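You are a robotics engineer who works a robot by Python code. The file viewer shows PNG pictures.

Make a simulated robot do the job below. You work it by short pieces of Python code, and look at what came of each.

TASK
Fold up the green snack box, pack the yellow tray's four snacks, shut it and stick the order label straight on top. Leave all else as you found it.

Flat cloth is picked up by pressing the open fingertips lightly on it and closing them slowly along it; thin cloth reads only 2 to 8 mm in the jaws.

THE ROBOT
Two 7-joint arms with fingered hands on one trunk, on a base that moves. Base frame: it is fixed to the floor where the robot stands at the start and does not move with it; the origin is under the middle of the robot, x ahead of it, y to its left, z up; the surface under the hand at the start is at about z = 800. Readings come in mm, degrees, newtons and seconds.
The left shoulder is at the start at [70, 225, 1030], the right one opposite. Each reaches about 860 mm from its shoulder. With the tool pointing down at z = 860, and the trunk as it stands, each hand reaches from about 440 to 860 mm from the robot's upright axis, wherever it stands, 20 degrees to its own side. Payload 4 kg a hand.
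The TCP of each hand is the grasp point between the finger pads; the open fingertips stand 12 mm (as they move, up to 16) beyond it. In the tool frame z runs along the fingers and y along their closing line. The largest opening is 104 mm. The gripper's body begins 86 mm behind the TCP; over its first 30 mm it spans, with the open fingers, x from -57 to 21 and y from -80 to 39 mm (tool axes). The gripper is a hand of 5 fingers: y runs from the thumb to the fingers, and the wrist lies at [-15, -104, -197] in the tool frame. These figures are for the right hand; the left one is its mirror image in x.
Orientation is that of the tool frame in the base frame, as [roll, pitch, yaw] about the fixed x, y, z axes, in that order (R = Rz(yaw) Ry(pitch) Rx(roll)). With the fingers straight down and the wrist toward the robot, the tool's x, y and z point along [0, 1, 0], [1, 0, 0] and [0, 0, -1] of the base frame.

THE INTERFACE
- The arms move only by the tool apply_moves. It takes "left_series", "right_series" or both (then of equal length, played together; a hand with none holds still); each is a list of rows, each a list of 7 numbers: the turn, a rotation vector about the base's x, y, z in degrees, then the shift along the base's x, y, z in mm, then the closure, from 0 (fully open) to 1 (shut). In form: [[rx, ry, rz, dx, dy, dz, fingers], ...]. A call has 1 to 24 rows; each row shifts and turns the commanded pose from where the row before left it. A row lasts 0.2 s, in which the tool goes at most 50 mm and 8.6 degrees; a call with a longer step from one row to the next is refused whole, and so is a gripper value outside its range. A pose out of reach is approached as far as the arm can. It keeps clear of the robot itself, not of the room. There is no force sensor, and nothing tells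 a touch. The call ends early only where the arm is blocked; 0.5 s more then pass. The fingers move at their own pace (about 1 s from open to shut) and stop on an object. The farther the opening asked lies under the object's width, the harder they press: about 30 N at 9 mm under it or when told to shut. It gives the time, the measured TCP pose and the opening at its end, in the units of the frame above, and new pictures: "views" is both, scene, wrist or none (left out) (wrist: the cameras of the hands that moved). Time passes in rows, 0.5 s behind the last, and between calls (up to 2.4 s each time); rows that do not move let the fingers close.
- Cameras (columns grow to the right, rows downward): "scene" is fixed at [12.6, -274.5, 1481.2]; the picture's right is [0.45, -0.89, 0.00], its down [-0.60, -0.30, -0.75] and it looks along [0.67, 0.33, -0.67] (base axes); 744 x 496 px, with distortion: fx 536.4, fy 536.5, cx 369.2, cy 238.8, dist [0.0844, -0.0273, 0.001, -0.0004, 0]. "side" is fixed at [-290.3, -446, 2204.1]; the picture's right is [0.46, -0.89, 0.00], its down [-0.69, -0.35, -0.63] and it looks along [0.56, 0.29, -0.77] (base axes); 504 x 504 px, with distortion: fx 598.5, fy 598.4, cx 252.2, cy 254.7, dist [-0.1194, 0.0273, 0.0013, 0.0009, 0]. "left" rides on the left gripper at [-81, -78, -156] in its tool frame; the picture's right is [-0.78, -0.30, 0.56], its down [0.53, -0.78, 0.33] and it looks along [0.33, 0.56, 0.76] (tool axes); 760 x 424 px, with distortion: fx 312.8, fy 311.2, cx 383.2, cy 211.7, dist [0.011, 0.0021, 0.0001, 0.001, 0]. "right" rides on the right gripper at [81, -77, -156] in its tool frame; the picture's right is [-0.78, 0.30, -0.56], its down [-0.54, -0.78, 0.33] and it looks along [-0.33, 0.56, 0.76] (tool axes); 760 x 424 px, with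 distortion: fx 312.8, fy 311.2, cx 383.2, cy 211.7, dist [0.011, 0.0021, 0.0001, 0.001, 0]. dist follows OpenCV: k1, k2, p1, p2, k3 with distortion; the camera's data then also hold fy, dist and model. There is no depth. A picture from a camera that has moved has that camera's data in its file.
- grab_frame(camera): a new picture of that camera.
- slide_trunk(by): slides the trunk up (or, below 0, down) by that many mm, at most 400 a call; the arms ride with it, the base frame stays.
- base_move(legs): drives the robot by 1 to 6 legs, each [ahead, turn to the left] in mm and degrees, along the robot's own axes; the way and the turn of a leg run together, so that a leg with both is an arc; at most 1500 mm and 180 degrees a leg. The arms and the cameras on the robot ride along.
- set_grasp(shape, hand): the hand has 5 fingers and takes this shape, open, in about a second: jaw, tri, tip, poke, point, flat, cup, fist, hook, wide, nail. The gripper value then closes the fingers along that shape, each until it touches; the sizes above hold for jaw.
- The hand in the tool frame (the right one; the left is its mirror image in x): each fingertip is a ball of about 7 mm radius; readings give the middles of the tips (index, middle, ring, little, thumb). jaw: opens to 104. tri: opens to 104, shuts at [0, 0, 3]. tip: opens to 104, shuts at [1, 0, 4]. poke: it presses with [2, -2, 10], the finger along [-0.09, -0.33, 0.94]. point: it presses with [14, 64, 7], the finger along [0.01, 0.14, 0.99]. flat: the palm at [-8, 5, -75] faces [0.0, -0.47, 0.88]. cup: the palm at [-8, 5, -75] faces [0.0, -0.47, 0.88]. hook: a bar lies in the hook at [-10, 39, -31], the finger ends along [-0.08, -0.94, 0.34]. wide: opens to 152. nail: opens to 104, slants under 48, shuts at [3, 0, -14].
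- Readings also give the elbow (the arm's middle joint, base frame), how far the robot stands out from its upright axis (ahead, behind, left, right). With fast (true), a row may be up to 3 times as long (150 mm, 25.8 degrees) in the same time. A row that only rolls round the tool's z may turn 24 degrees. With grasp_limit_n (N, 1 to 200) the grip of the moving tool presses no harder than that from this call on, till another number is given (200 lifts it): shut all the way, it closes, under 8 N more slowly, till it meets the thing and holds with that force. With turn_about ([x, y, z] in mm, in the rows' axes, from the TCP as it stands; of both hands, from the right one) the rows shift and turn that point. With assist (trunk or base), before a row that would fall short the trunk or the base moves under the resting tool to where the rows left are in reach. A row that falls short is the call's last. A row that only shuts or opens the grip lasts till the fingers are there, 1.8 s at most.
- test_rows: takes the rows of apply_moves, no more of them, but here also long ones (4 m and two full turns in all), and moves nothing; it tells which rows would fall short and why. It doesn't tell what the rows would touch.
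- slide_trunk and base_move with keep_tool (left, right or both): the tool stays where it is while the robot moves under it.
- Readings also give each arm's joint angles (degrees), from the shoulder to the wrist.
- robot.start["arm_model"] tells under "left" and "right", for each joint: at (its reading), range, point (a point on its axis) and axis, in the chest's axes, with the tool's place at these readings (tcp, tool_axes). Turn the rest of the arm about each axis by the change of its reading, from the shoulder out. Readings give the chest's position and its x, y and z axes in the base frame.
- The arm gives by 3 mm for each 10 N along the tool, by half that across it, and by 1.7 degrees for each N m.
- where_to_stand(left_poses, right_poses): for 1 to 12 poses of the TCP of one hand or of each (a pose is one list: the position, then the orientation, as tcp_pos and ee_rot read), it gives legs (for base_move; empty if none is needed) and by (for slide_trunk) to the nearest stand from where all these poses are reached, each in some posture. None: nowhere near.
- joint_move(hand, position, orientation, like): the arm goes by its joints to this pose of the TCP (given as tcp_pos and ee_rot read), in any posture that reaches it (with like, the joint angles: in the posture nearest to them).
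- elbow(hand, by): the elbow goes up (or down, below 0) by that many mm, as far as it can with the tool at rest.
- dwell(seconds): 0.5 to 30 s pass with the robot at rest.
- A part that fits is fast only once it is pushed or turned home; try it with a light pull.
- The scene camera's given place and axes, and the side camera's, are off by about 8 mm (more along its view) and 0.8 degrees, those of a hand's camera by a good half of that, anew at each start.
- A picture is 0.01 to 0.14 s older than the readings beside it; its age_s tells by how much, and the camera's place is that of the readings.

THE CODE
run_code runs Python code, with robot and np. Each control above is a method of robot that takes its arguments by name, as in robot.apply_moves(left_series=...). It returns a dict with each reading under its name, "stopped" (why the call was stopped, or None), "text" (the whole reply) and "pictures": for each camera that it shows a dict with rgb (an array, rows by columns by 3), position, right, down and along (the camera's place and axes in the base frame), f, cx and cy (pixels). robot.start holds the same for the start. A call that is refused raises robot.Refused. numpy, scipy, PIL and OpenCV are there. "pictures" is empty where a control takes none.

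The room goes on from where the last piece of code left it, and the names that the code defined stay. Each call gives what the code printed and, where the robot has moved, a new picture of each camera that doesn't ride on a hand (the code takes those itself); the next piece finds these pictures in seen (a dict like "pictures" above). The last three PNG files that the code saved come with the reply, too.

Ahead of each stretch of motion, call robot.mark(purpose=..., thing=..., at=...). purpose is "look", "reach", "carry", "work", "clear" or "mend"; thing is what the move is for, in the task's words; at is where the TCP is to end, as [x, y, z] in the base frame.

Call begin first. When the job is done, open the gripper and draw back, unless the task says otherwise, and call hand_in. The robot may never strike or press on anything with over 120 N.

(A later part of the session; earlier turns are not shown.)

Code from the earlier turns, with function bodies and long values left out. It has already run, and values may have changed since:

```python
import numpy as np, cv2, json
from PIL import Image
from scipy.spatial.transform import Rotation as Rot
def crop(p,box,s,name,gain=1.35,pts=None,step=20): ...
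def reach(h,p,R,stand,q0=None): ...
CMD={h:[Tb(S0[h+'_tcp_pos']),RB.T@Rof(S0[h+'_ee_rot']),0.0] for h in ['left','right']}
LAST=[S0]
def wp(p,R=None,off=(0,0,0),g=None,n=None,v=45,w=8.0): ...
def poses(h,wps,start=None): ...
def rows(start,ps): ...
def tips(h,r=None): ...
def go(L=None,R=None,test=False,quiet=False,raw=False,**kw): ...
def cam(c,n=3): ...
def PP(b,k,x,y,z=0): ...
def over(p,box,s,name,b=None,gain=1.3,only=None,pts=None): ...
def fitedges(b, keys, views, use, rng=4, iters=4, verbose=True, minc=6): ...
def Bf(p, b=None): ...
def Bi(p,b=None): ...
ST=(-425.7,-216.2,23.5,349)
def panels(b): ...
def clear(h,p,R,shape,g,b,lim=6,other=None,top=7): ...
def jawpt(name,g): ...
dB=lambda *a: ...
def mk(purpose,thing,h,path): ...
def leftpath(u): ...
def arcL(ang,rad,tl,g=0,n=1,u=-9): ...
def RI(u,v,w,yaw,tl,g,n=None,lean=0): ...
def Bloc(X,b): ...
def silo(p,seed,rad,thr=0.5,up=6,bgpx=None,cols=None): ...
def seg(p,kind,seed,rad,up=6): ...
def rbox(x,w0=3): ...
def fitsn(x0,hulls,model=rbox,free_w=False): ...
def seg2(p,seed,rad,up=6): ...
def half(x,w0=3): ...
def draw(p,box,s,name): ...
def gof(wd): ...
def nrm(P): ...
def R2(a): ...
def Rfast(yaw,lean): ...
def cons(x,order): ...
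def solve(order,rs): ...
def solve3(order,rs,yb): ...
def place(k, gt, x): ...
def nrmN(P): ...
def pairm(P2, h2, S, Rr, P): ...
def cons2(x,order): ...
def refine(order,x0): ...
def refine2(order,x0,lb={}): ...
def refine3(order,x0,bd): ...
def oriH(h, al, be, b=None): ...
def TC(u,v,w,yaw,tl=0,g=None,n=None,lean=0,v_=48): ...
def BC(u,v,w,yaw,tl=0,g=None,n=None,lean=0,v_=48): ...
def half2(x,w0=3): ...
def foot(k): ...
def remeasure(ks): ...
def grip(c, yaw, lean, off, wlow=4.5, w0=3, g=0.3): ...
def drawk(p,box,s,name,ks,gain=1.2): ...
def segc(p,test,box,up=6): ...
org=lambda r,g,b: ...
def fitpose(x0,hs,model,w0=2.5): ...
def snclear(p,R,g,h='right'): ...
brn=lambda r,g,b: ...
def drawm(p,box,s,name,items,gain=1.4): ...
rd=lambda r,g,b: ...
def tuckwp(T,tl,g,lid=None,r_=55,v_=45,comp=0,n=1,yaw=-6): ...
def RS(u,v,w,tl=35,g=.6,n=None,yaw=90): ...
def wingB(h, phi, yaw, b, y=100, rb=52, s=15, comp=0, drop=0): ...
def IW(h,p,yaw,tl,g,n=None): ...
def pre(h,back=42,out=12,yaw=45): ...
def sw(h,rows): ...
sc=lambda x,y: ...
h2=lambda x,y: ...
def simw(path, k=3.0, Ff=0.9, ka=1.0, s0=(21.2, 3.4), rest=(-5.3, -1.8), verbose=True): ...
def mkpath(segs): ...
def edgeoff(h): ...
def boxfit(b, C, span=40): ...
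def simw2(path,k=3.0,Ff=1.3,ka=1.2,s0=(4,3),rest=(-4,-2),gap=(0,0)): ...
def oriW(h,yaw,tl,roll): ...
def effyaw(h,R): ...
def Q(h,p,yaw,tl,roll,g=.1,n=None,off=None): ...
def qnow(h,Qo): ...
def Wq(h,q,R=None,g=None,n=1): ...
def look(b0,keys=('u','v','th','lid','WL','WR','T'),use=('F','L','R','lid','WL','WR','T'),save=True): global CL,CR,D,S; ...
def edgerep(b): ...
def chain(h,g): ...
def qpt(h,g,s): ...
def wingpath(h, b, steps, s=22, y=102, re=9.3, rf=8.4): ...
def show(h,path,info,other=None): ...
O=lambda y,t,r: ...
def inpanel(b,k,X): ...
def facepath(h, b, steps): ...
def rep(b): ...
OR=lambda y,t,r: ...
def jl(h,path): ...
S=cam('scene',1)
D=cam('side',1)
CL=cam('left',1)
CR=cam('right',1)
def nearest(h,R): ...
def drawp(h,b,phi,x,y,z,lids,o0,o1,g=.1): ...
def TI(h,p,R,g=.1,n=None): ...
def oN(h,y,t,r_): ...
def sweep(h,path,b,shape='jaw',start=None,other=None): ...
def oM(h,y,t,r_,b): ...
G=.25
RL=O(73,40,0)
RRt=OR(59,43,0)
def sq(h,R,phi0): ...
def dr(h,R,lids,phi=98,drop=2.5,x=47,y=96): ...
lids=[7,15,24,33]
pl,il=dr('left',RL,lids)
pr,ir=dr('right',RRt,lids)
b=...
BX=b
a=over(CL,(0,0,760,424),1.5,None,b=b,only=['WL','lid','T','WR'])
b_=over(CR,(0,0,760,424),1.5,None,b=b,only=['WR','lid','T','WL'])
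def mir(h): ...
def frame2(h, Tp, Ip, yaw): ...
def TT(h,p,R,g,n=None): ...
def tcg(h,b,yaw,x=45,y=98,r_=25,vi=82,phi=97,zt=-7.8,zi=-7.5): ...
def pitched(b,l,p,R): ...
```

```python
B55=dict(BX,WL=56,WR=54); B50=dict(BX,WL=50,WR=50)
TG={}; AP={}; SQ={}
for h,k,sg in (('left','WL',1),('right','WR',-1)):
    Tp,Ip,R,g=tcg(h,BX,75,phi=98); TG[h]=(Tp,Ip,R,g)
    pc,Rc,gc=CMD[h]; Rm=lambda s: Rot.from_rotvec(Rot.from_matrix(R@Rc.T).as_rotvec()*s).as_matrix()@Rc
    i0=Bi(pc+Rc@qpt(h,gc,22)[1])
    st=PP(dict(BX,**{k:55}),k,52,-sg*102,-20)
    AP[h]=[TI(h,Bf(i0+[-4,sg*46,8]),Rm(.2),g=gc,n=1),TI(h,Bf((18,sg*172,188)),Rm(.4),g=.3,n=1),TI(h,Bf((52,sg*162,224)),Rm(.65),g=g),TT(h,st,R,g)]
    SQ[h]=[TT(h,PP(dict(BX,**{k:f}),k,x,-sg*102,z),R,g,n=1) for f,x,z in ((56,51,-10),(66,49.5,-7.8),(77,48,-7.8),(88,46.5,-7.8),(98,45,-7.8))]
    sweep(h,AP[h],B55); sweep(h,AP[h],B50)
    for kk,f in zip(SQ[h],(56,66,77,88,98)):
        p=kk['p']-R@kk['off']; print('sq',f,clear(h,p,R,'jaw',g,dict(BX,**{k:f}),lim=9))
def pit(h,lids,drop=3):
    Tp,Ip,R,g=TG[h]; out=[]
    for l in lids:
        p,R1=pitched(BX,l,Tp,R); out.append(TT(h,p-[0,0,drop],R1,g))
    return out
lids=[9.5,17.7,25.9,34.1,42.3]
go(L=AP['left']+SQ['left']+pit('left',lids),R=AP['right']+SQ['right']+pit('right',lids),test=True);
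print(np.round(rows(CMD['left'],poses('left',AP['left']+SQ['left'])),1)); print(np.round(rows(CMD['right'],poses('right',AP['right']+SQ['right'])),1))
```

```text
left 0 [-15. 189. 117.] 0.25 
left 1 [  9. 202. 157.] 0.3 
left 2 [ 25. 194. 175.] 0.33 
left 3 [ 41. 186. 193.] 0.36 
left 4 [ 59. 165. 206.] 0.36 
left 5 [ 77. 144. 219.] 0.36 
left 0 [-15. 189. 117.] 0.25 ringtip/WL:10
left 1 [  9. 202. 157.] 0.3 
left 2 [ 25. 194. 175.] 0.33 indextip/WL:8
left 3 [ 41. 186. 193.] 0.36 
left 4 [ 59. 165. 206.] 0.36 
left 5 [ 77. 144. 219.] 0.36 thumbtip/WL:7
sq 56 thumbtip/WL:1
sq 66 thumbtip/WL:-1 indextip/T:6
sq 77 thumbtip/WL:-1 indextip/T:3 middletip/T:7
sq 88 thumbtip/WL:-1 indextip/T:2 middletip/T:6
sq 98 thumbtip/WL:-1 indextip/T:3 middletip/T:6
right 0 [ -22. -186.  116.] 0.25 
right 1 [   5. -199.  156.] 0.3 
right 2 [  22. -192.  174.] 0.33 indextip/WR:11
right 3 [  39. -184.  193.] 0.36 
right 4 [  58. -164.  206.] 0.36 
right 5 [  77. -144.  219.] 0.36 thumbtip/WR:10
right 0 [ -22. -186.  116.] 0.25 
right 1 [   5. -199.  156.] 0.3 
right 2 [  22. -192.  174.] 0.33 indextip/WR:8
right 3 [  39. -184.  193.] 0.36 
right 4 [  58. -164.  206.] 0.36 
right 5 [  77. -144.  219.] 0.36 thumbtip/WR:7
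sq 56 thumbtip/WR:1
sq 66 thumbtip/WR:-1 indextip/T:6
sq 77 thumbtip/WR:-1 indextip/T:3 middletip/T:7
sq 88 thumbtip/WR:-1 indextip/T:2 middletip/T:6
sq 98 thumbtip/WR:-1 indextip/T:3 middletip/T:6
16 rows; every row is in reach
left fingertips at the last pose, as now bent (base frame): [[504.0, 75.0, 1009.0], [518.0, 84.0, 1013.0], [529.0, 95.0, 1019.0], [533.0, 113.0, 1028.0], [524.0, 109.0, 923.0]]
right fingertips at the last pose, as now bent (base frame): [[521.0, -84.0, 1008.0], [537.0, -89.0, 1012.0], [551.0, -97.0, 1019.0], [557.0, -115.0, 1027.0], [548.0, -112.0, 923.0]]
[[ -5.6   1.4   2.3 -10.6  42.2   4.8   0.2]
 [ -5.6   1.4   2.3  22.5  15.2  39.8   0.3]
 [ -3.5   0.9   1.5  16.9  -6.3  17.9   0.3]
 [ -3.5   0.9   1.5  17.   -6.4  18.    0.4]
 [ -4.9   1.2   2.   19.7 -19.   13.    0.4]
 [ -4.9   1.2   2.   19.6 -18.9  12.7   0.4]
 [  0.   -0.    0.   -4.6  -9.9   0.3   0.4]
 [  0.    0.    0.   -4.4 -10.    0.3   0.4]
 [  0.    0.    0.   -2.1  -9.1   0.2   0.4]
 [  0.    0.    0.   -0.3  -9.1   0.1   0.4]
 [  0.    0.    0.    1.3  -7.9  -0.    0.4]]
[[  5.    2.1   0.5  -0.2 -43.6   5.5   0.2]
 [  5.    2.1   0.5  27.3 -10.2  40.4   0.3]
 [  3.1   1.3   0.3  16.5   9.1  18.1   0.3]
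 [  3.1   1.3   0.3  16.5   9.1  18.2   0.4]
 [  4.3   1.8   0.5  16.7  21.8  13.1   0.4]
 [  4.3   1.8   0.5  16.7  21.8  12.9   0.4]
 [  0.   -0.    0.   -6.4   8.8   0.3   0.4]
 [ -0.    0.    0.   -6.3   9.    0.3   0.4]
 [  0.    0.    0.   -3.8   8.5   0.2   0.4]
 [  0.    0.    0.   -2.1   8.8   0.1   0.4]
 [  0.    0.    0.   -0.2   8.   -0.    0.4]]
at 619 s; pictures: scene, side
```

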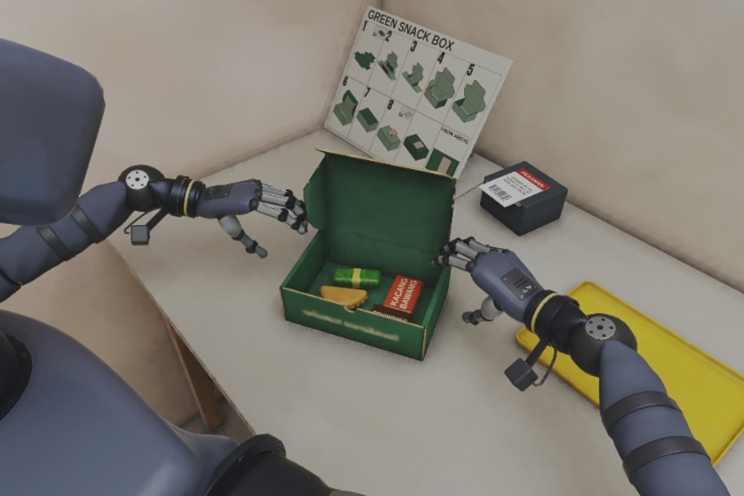

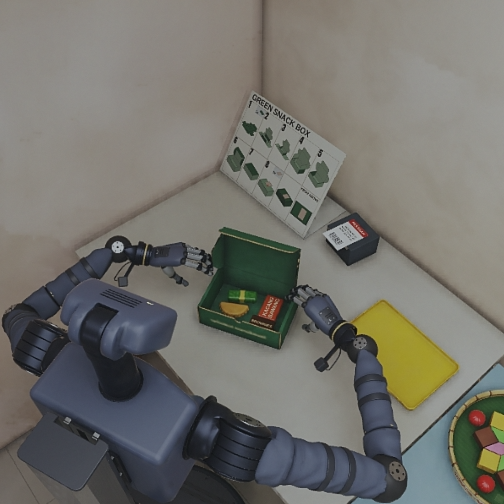

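```python
for h,sg in (('left',1),('right',-1)):
    g=TG[h][3]
    AP[h][1]['g']=g; AP[h][1]['off']=qpt(h,g,22)[1]; AP[h][1]['p']=Bf((16,sg*176,186)); AP[h][1]['n']=None; AP[h][2]['p']=Bf((52,sg*167,224))
print([len(poses(h,AP[h])) for h in AP])
mk('mend','lid and wings of the snack box','left',AP['left'])
r=go(L=AP['left'],R=AP['right'])
BREF=dict(BX)
b=look(B55)
def rep2(b):
    print('box in ref',Bi(np.array([b['u'],b['v'],0]),BREF).round(1),round(b['th']-BREF['th'],1))
    for h,k in (('left','WL'),('right','WR')):
        t=tips(h); print(h,'thumb in wing',inpanel(b,k,t[-1]).round(1),'index in tuck',inpanel(b,'T',t[0]).round(1),'thumb box',Bi(t[-1],b).round(1),'index box',Bi(t[0],b).round(1))
rep2(b)
```

```text
[7, 7]
t622.0 left tcp [ 72.2 163.9 219.6] err [-2.5 -2.2  1.1] rot [0.1 0.1 0.2] w 67.3 q [29, 38, -18, 93, 125, -39, -52] elb [-396.  259.  126.] chest 1149.1
    tips [[92.9, 155.4, 253.2], [102.8, 167.9, 247.2], [51.0, 163.6, 184.1]] tool [[-6.1, 39.8, 3.6], [10.9, 39.7, 4.5], [-0.3, -41.3, 2.6]]
t622.0 right tcp [214.4 -85.3 217.6] err [ 0.1  0.6 -0.9] rot [-0.2  0.  -0. ] w 68.8 q [45, 36, -33, 73, 141, -52, -64] elb [  -9. -484.  168.] chest 1149.1
    tips [[218.2, -62.6, 251.4], [233.6, -61.2, 246.8], [203.3, -102.1, 182.0]] tool [[6.1, 40.2, 4.0], [-10.0, 41.0, 3.9], [-0.1, -40.8, 3.5]]
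{'u': 77.8, 'v': 2.2, 'th': 28.8, 'lid': 1.3, 'WL': 56.6, 'WR': 54.3, 'T': 58.4} n 1056 med 0.49
box in ref [-0.  -0.8  0. ] -0.2
left thumb in wing [  55.  -102.3  -19.3] index in tuck [ 18.3 126.9 -16.8] thumb box [ 54.4 154.3 184.1] index box [ 87.1 126.9 253.2]
right thumb in wing [ 50.  100.6 -18.2] index in tuck [  13.4 -124.5  -17.9] thumb box [  59.6 -151.9  182. ] index box [  91.8 -124.5  251.4]
at 622 s; pictures: scene, side, a.png, b.png
```

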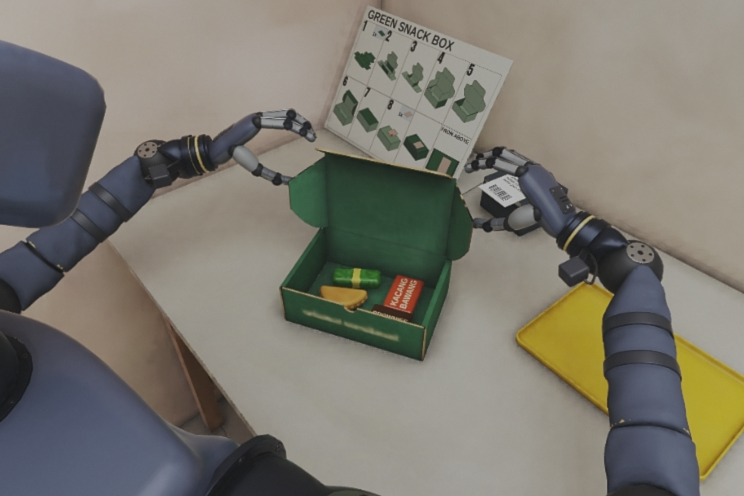

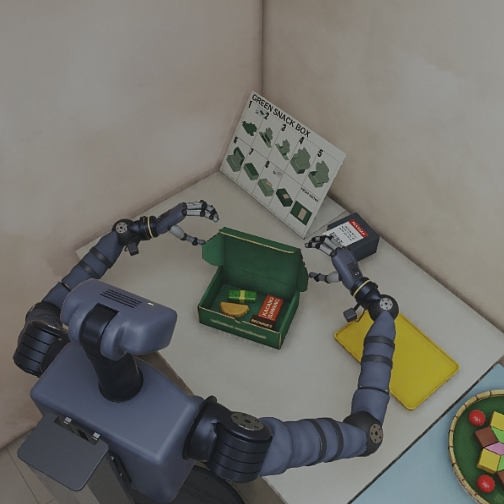

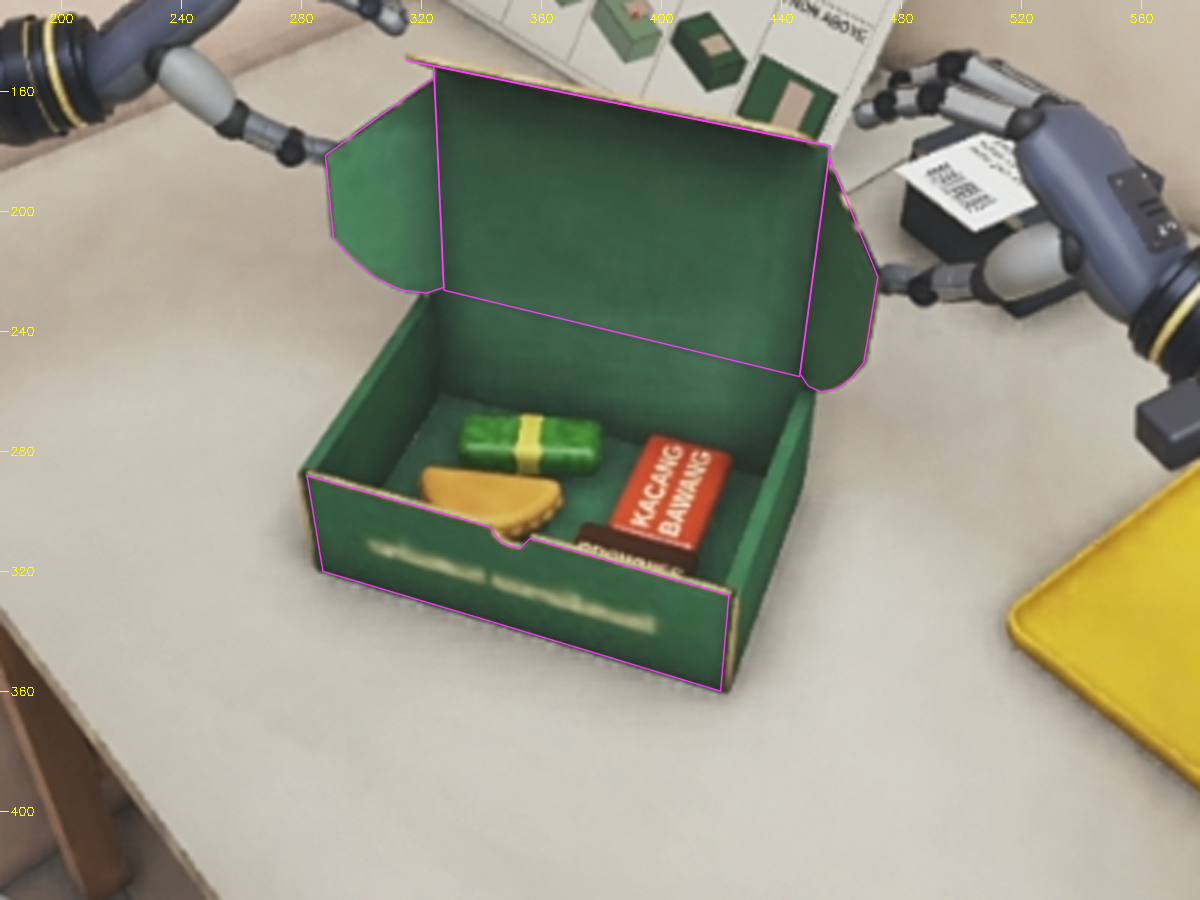

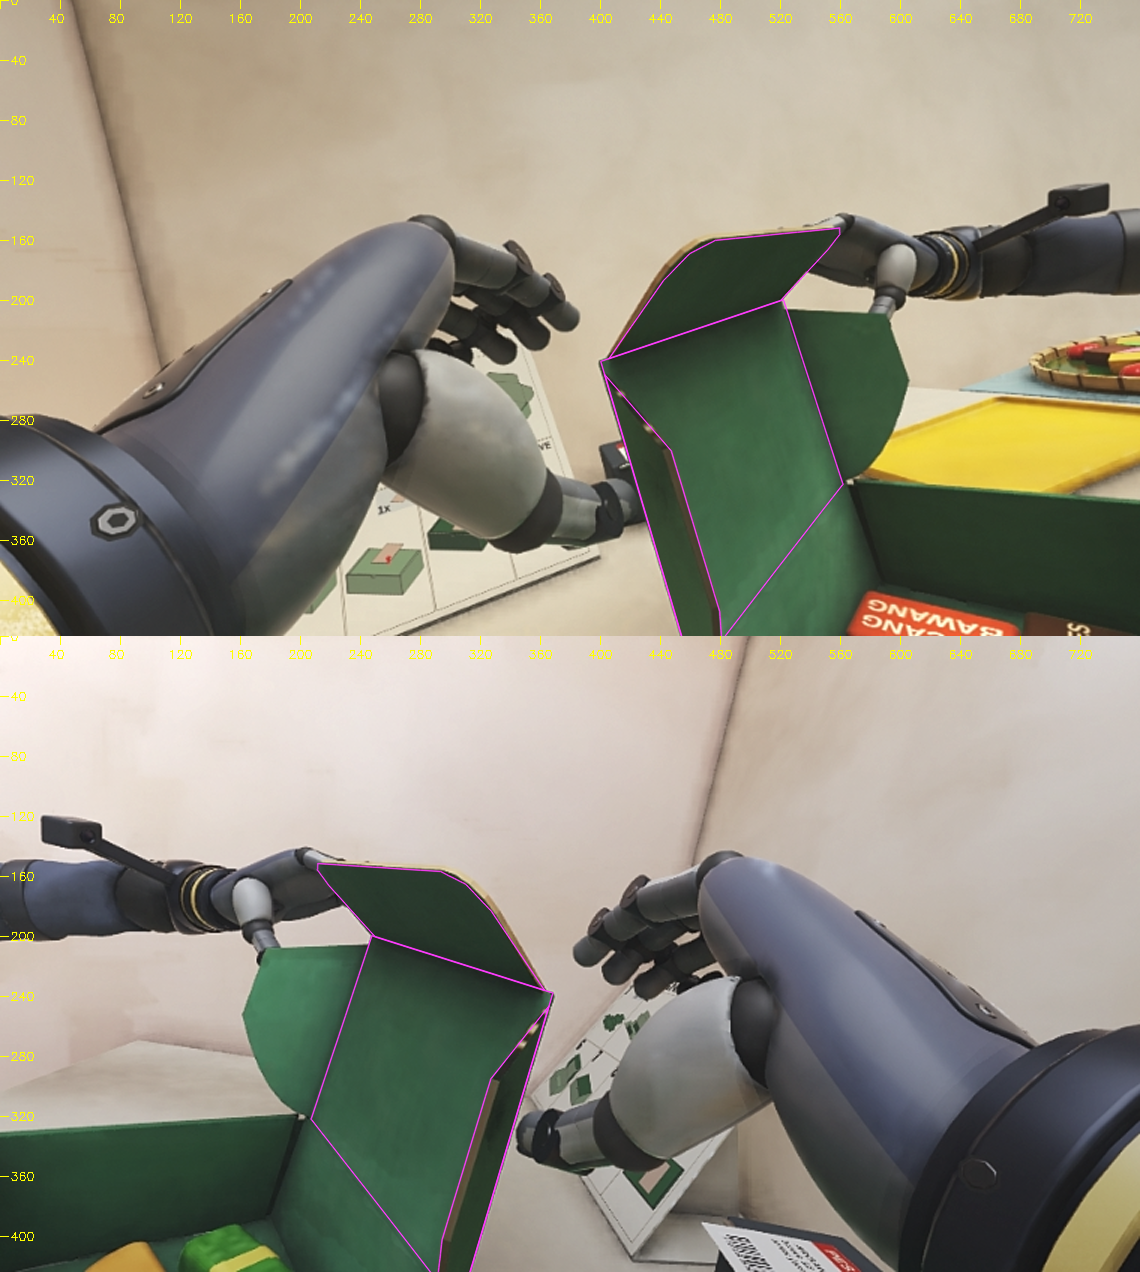

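```python
CARD8=CL
mk('work','lid wings of the snack box','left',SQ['left'])
r=go(L=SQ['left'],R=SQ['right'])
b=look(dict(b,WL=97,WR=97)); rep2(b)
crop(CARD8,(200,310,400,420),6,'c.png',gain=1.1)
```

```text
t623.4 left tcp [ 81.9 119.8 220.4] err [-1.8 -0.2  1. ] rot [ 0.2 -0.   0.1] w 67.6 q [30, 37, -24, 98, 121, -32, -48] elb [-387.  256.  124.] chest 1149.5
    tips [[102.6, 111.2, 254.1], [112.5, 123.6, 248.0], [61.3, 119.7, 184.0]] tool [[-6.1, 39.8, 3.6], [10.9, 39.7, 4.5], [0.4, -41.7, 3.2]]
t623.4 right tcp [179.4 -55.  219.3] err [-0.5 -1.2 -0.1] rot [-0.4  0.   0.1] w 65.7 q [43, 36, -34, 81, 138, -45, -61] elb [ -18. -482.  162.] chest 1149.5
    tips [[183.2, -32.1, 253.0], [198.6, -30.8, 248.4], [169.2, -72.9, 183.9]] tool [[6.1, 40.2, 4.0], [-10.0, 41.0, 3.9], [-0.8, -40.9, 2.4]]
{'u': 77.4, 'v': 2.5, 'th': 28.8, 'lid': 1.0, 'WL': 97.2, 'WR': 97.0, 'T': 58.3} n 993 med 0.49
box in ref [-0.2 -0.3  0. ] -0.2
left thumb in wing [  47.2 -101.3   -8.4] index in tuck [29.9 83.1 -9.5] thumb box [ 42.3 110.5 184. ] index box [ 74.4  83.1 254.1]
right thumb in wing [ 45.4 101.4  -7.9] index in tuck [ 27.9 -81.3  -9.6] thumb box [  44.1 -110.3  183.9] index box [ 76.  -81.3 253. ]
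at 623 s; pictures: scene, side, a.png, b.png, c.png
```

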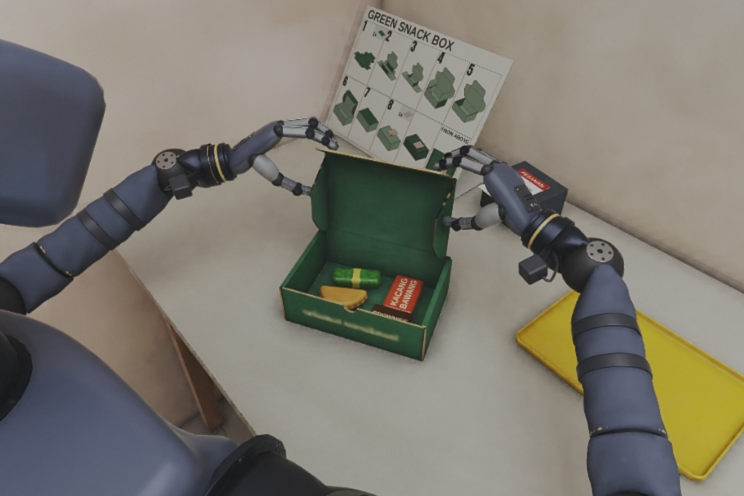

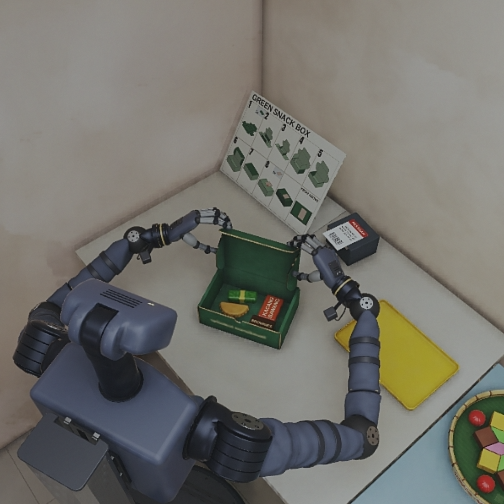

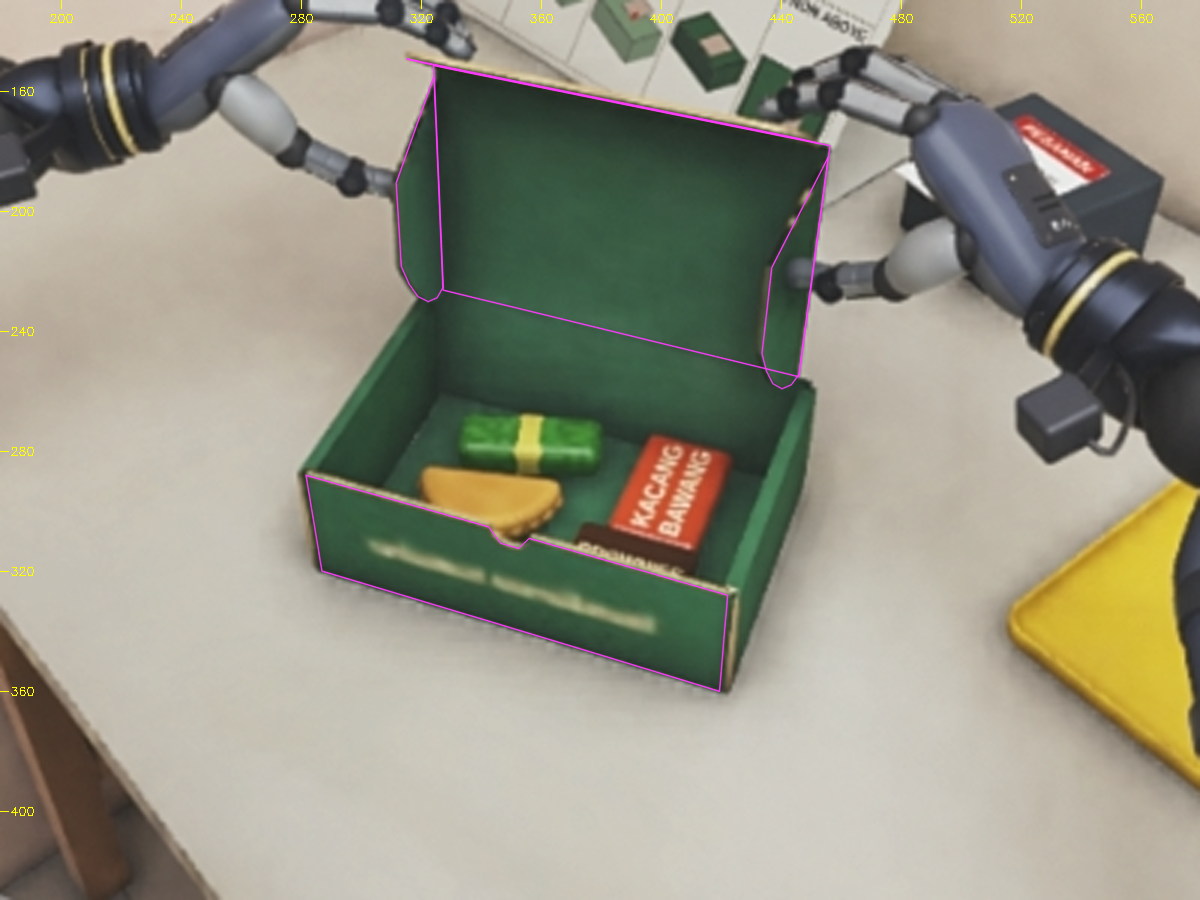

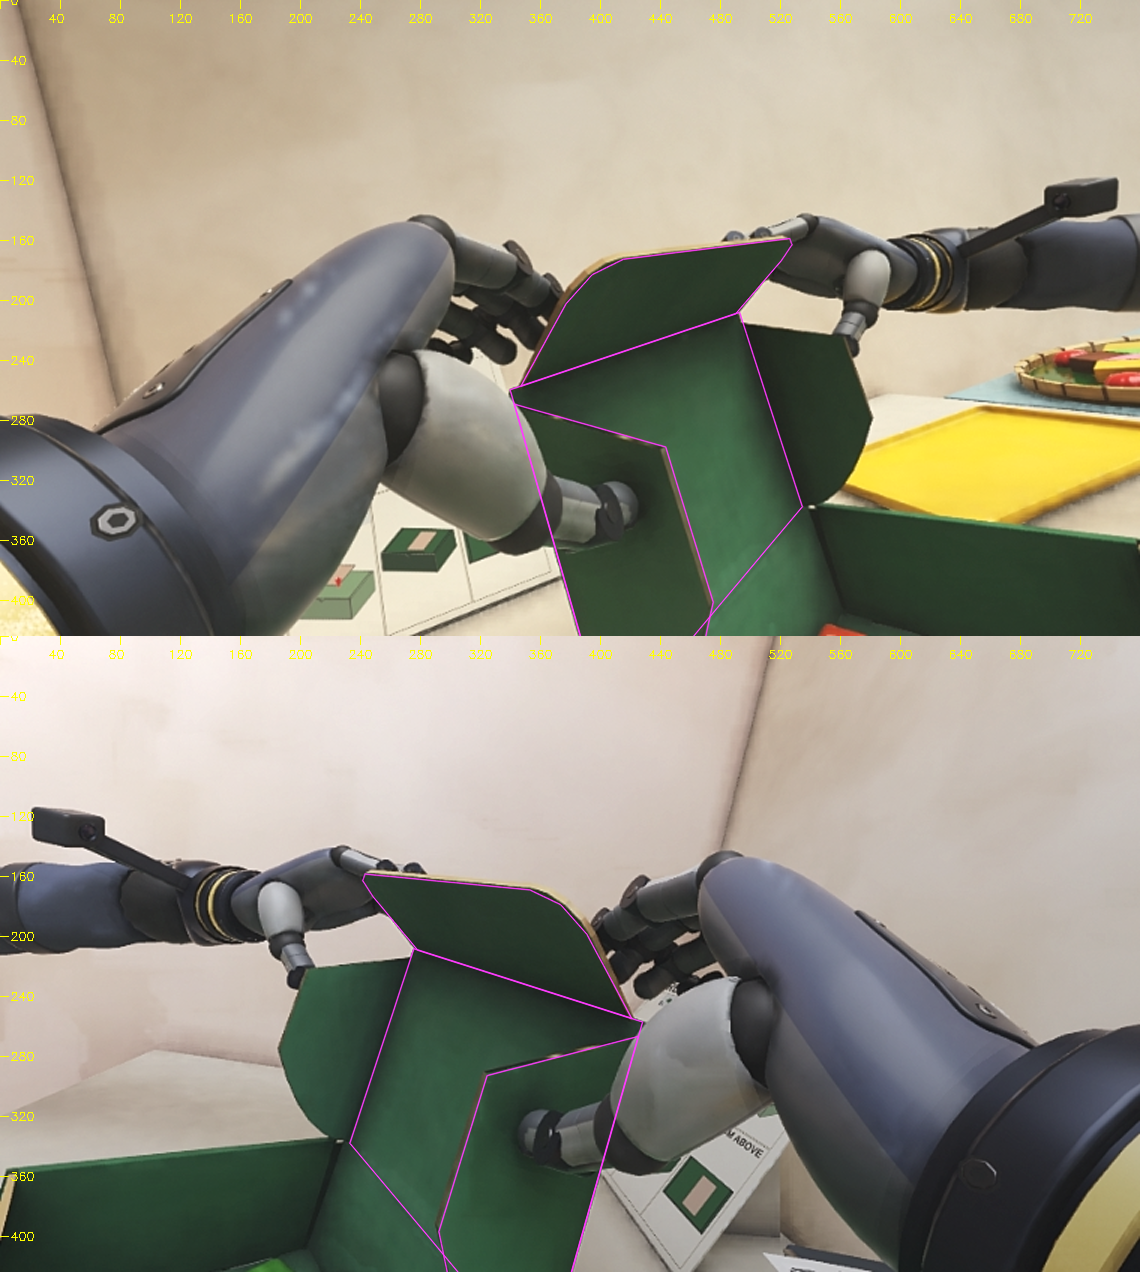

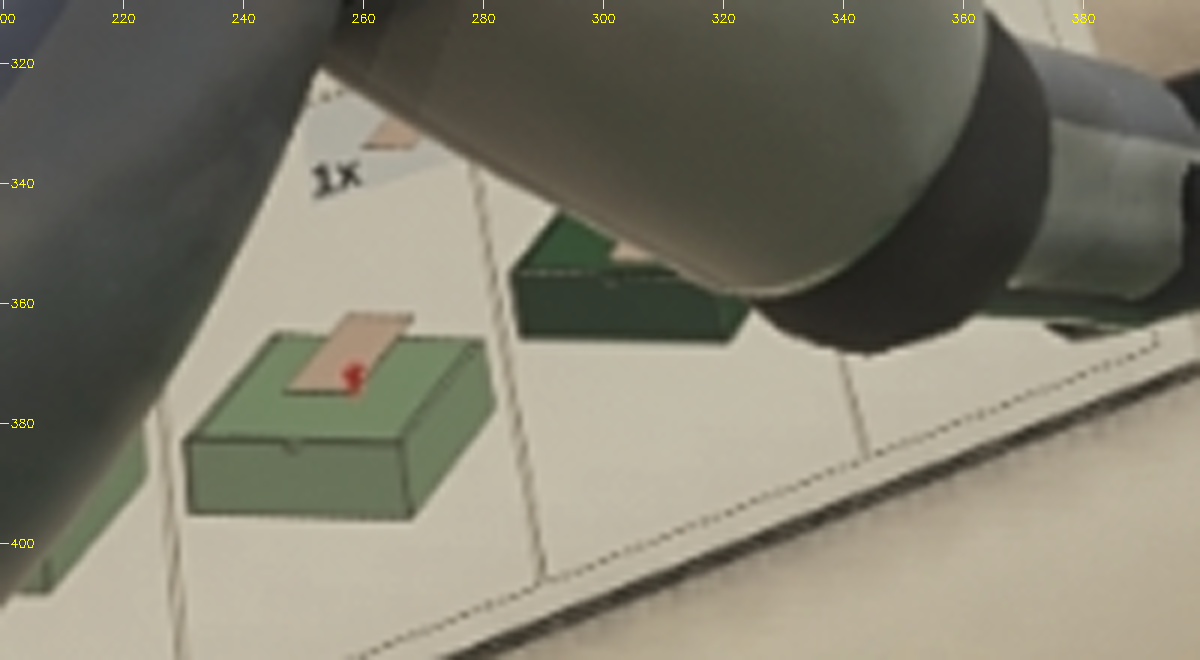

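```python
pl=pit('left',[3,10,17.7]); pr=pit('right',[3,10,17.7])
mk('work','lid of the snack box','left',pl)
r=go(L=pl,R=pr)
S=cam('scene',1); D=cam('side',1); CL=cam('left',1); CR=cam('right',1)
def fitall(b0,lids,keys=('u','v','th','lid','WL','WR','T'),use=('F','L','R','lid','WL','WR','T')):
    best=None
    for l in lids:
        b=fitedges(dict(b0,lid=l),list(keys),[S,D,CL,CR],list(use),rng=6,verbose=False); print(l,end=' -> '); b=fitedges(b,list(keys),[S,D,CL,CR],list(use),rng=3)
        yield b
def views(b,only=('F','lid','WL','WR','T')):
    over(S,(220,110,560,400),3.5,'a.png',b=b,only=only)
    a=over(CL,(0,0,760,424),1.5,None,b=b,only=only); b_=over(CR,(0,0,760,424),1.5,None,b=b,only=only)
    Image.fromarray(np.vstack([a,b_])).save('b.png')
bs=list(fitall(b,[15])); b=bs[0]; views(b); rep2(b)
```

```text
t624.5 left tcp [ 47.  100.7 202.8] err [-3.8 -1.1  2. ] rot [ 0.2 -0.1  0.2] w 64.3 q [18, 30, -14, 102, 125, -38, -72] elb [-415.  211.   81.] chest 1149.8
    tips [[58.7, 87.4, 240.2], [69.8, 100.2, 237.4], [36.1, 105.0, 164.8]] tool [[-6.1, 40.8, 2.9], [10.9, 39.7, 4.5], [-0.5, -39.6, 3.1]]
t624.5 right tcp [148.7 -72.2 201.1] err [ 1.6 -0.2  0.3] rot [ 0.2 -0.2 -0.3] w 66.9 q [31, 32, -24, 86, 140, -51, -81] elb [ -56. -483.  116.] chest 1149.8
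    tips [[143.6, -53.2, 238.4], [159.6, -52.9, 237.3], [146.2, -83.8, 162.0]] tool [[6.0, 41.4, 5.0], [-10.0, 41.0, 3.9], [0.8, -40.7, 3.3]]
15 -> {'u': 77.1, 'v': 2.3, 'th': 28.8, 'lid': 16.7, 'WL': 96.5, 'WR': 97.9, 'T': 62.0} n 928 med 0.49
box in ref [-0.6 -0.4  0. ] -0.2
left thumb in wing [ 50.3 -97.7  -7.5] index in tuck [30.5 83.5 -5.9] thumb box [ 13.6 109.7 164.8] index box [ 25.   83.5 240.2]
right thumb in wing [45.5 93.8 -7. ] index in tuck [ 23.6 -80.6  -6. ] thumb box [  19.1 -108.7  162. ] index box [ 31.6 -80.6 238.4]
at 625 s; pictures: scene, side, a.png, b.png
```

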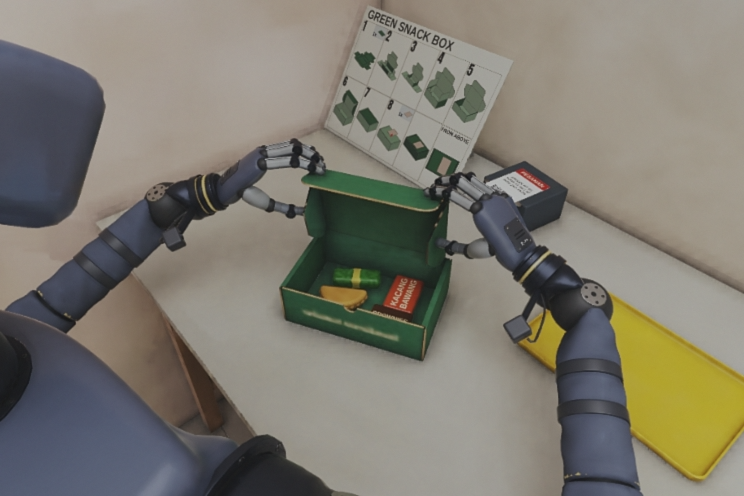

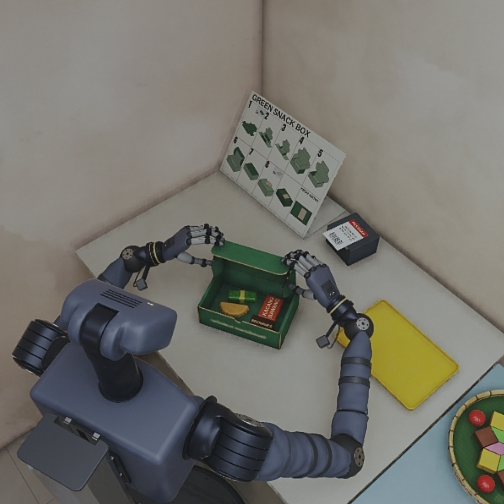

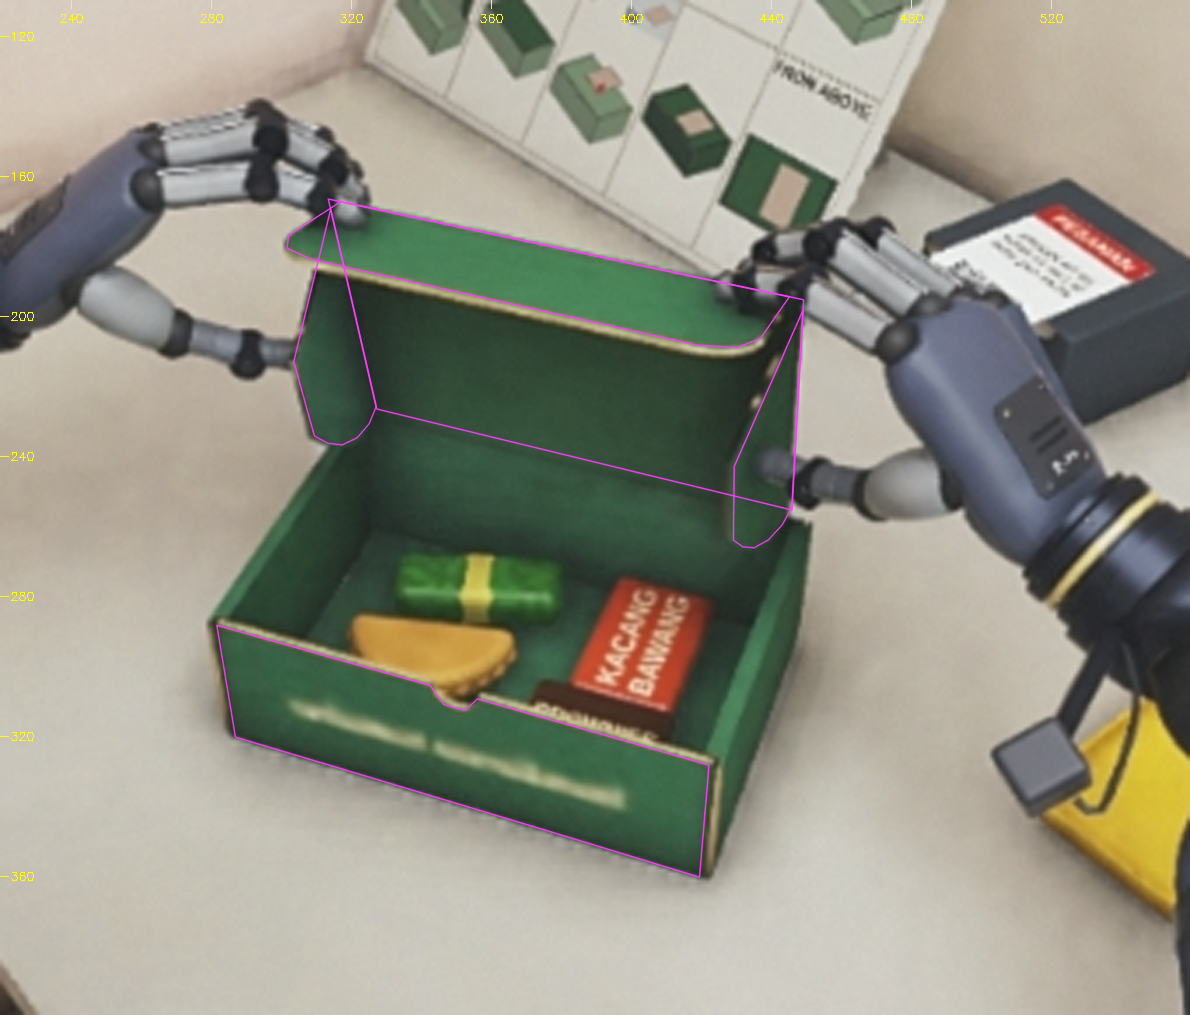

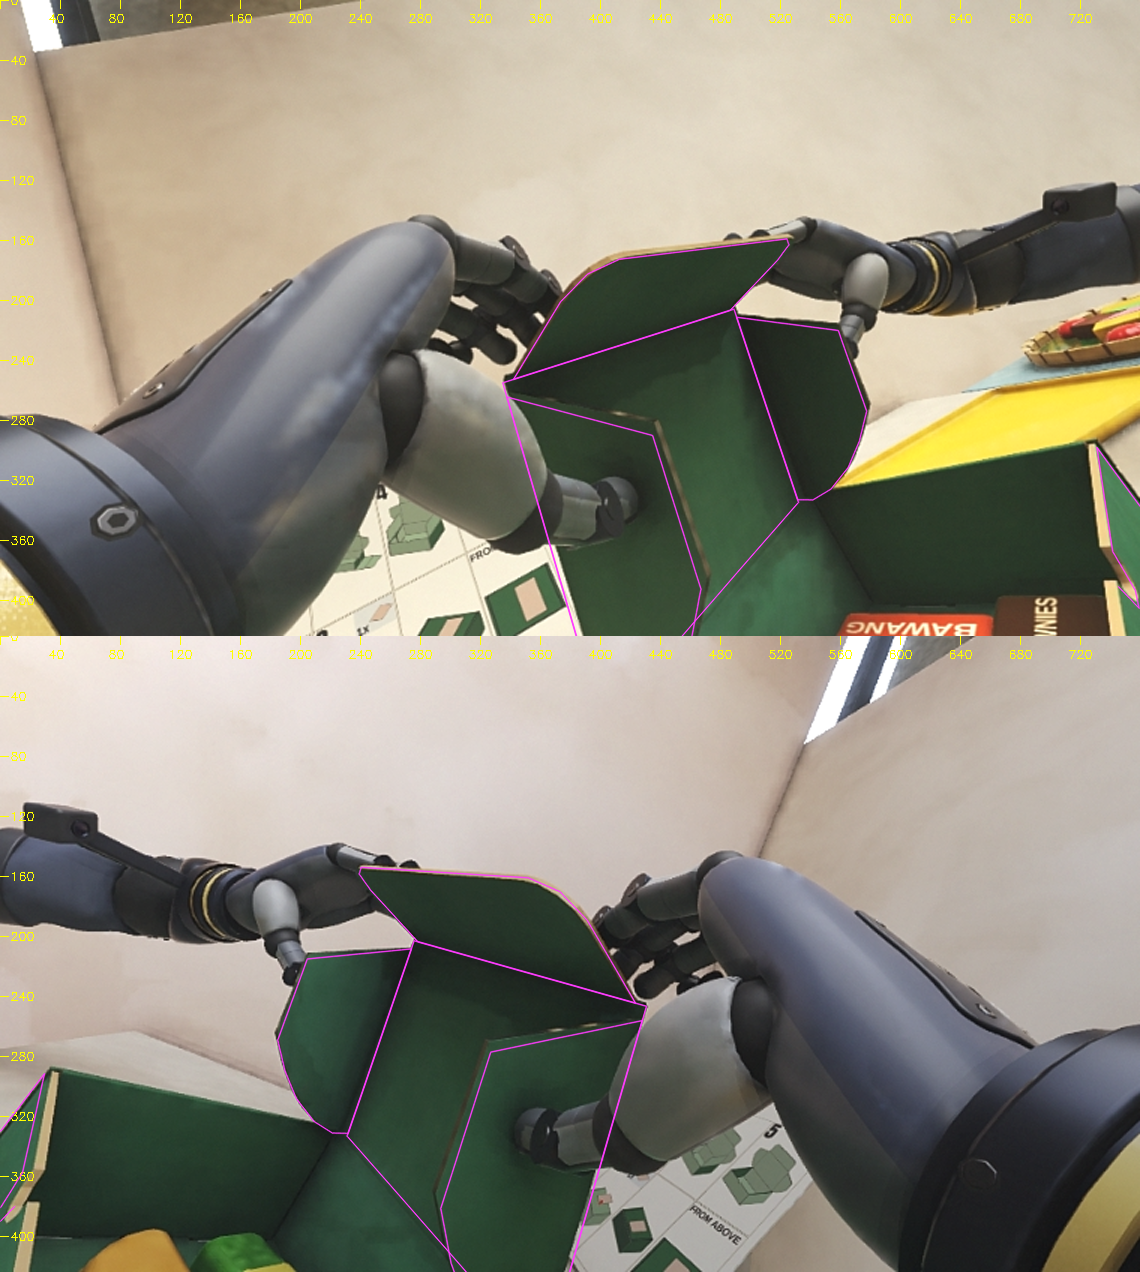

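```python
b=fitedges(b,['B','lid','WL','WR','T'],[S,D,CL,CR],['lid','WL','WR','T'],rng=5); b=fitedges(b,['B','lid','WL','WR','T'],[S,D,CL,CR],['lid','WL','WR','T'],rng=3)
pl=pit('left',[25.9,34.1,42.3]); pr=pit('right',[25.9,34.1,42.3])
mk('work','lid of the snack box','left',pl)
r=go(L=pl,R=pr)
S=cam('scene',1); D=cam('side',1); CL=cam('left',1); CR=cam('right',1)
KK=('u','v','th','B','lid','WL','WR','T')
b=list(fitall(b,[b['lid']+23],keys=KK))[0]; views(b); rep2(b)
```

```text
{'B': 88.8, 'lid': 11.6, 'WL': 99.1, 'WR': 98.6, 'T': 65.1} n 570 med 0.74
{'B': 88.6, 'lid': 11.8, 'WL': 98.4, 'WR': 98.9, 'T': 64.9} n 534 med 0.75
t625.8 left tcp [  6.8  78.8 166. ] err [-3.6 -0.5  0.9] rot [-0.1 -0.3  0.2] w 67.4 q [8, 18, -4, 100, 129, -58, -107] elb [-435.  138.   38.] chest 1149.4
    tips [[5.2, 58.3, 200.3], [14.4, 71.1, 204.8], [10.9, 91.1, 129.5]] tool [[-5.9, 39.4, 3.6], [10.5, 38.7, 3.7], [0.2, -38.6, 3.2]]
t625.8 right tcp [107.  -94.6 166.4] err [ 0.4 -0.2  1.3] rot [-0.1 -0.1 -0. ] w 68.4 q [21, 26, -14, 85, 142, -67, -110] elb [-104. -470.   76.] chest 1149.4
    tips [[87.9, -83.1, 202.2], [103.2, -83.2, 207.1], [121.1, -98.7, 127.8]] tool [[6.0, 41.4, 5.0], [-10.0, 41.0, 3.9], [-0.9, -41.2, 2.7]]
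34.76805411075046 -> {'u': 77.4, 'v': 3.1, 'th': 28.8, 'B': 91.3, 'lid': 33.2, 'WL': 105.4, 'WR': 102.3, 'T': 85.4} n 958 med 0.51
box in ref [0.1 0.1 0. ] -0.2
left thumb in wing [ 45.2 -92.4 -13.7] index in tuck [ 25.3  83.1 -11. ] thumb box [-16.  109.2 129.5] index box [-36.8  83.1 200.3]
right thumb in wing [ 42.4  88.  -11.5] index in tuck [ 20.5 -80.6 -10.5] thumb box [ -10.7 -110.2  127.8] index box [-32.3 -80.6 202.2]
at 626 s; pictures: scene, side, a.png, b.png
```

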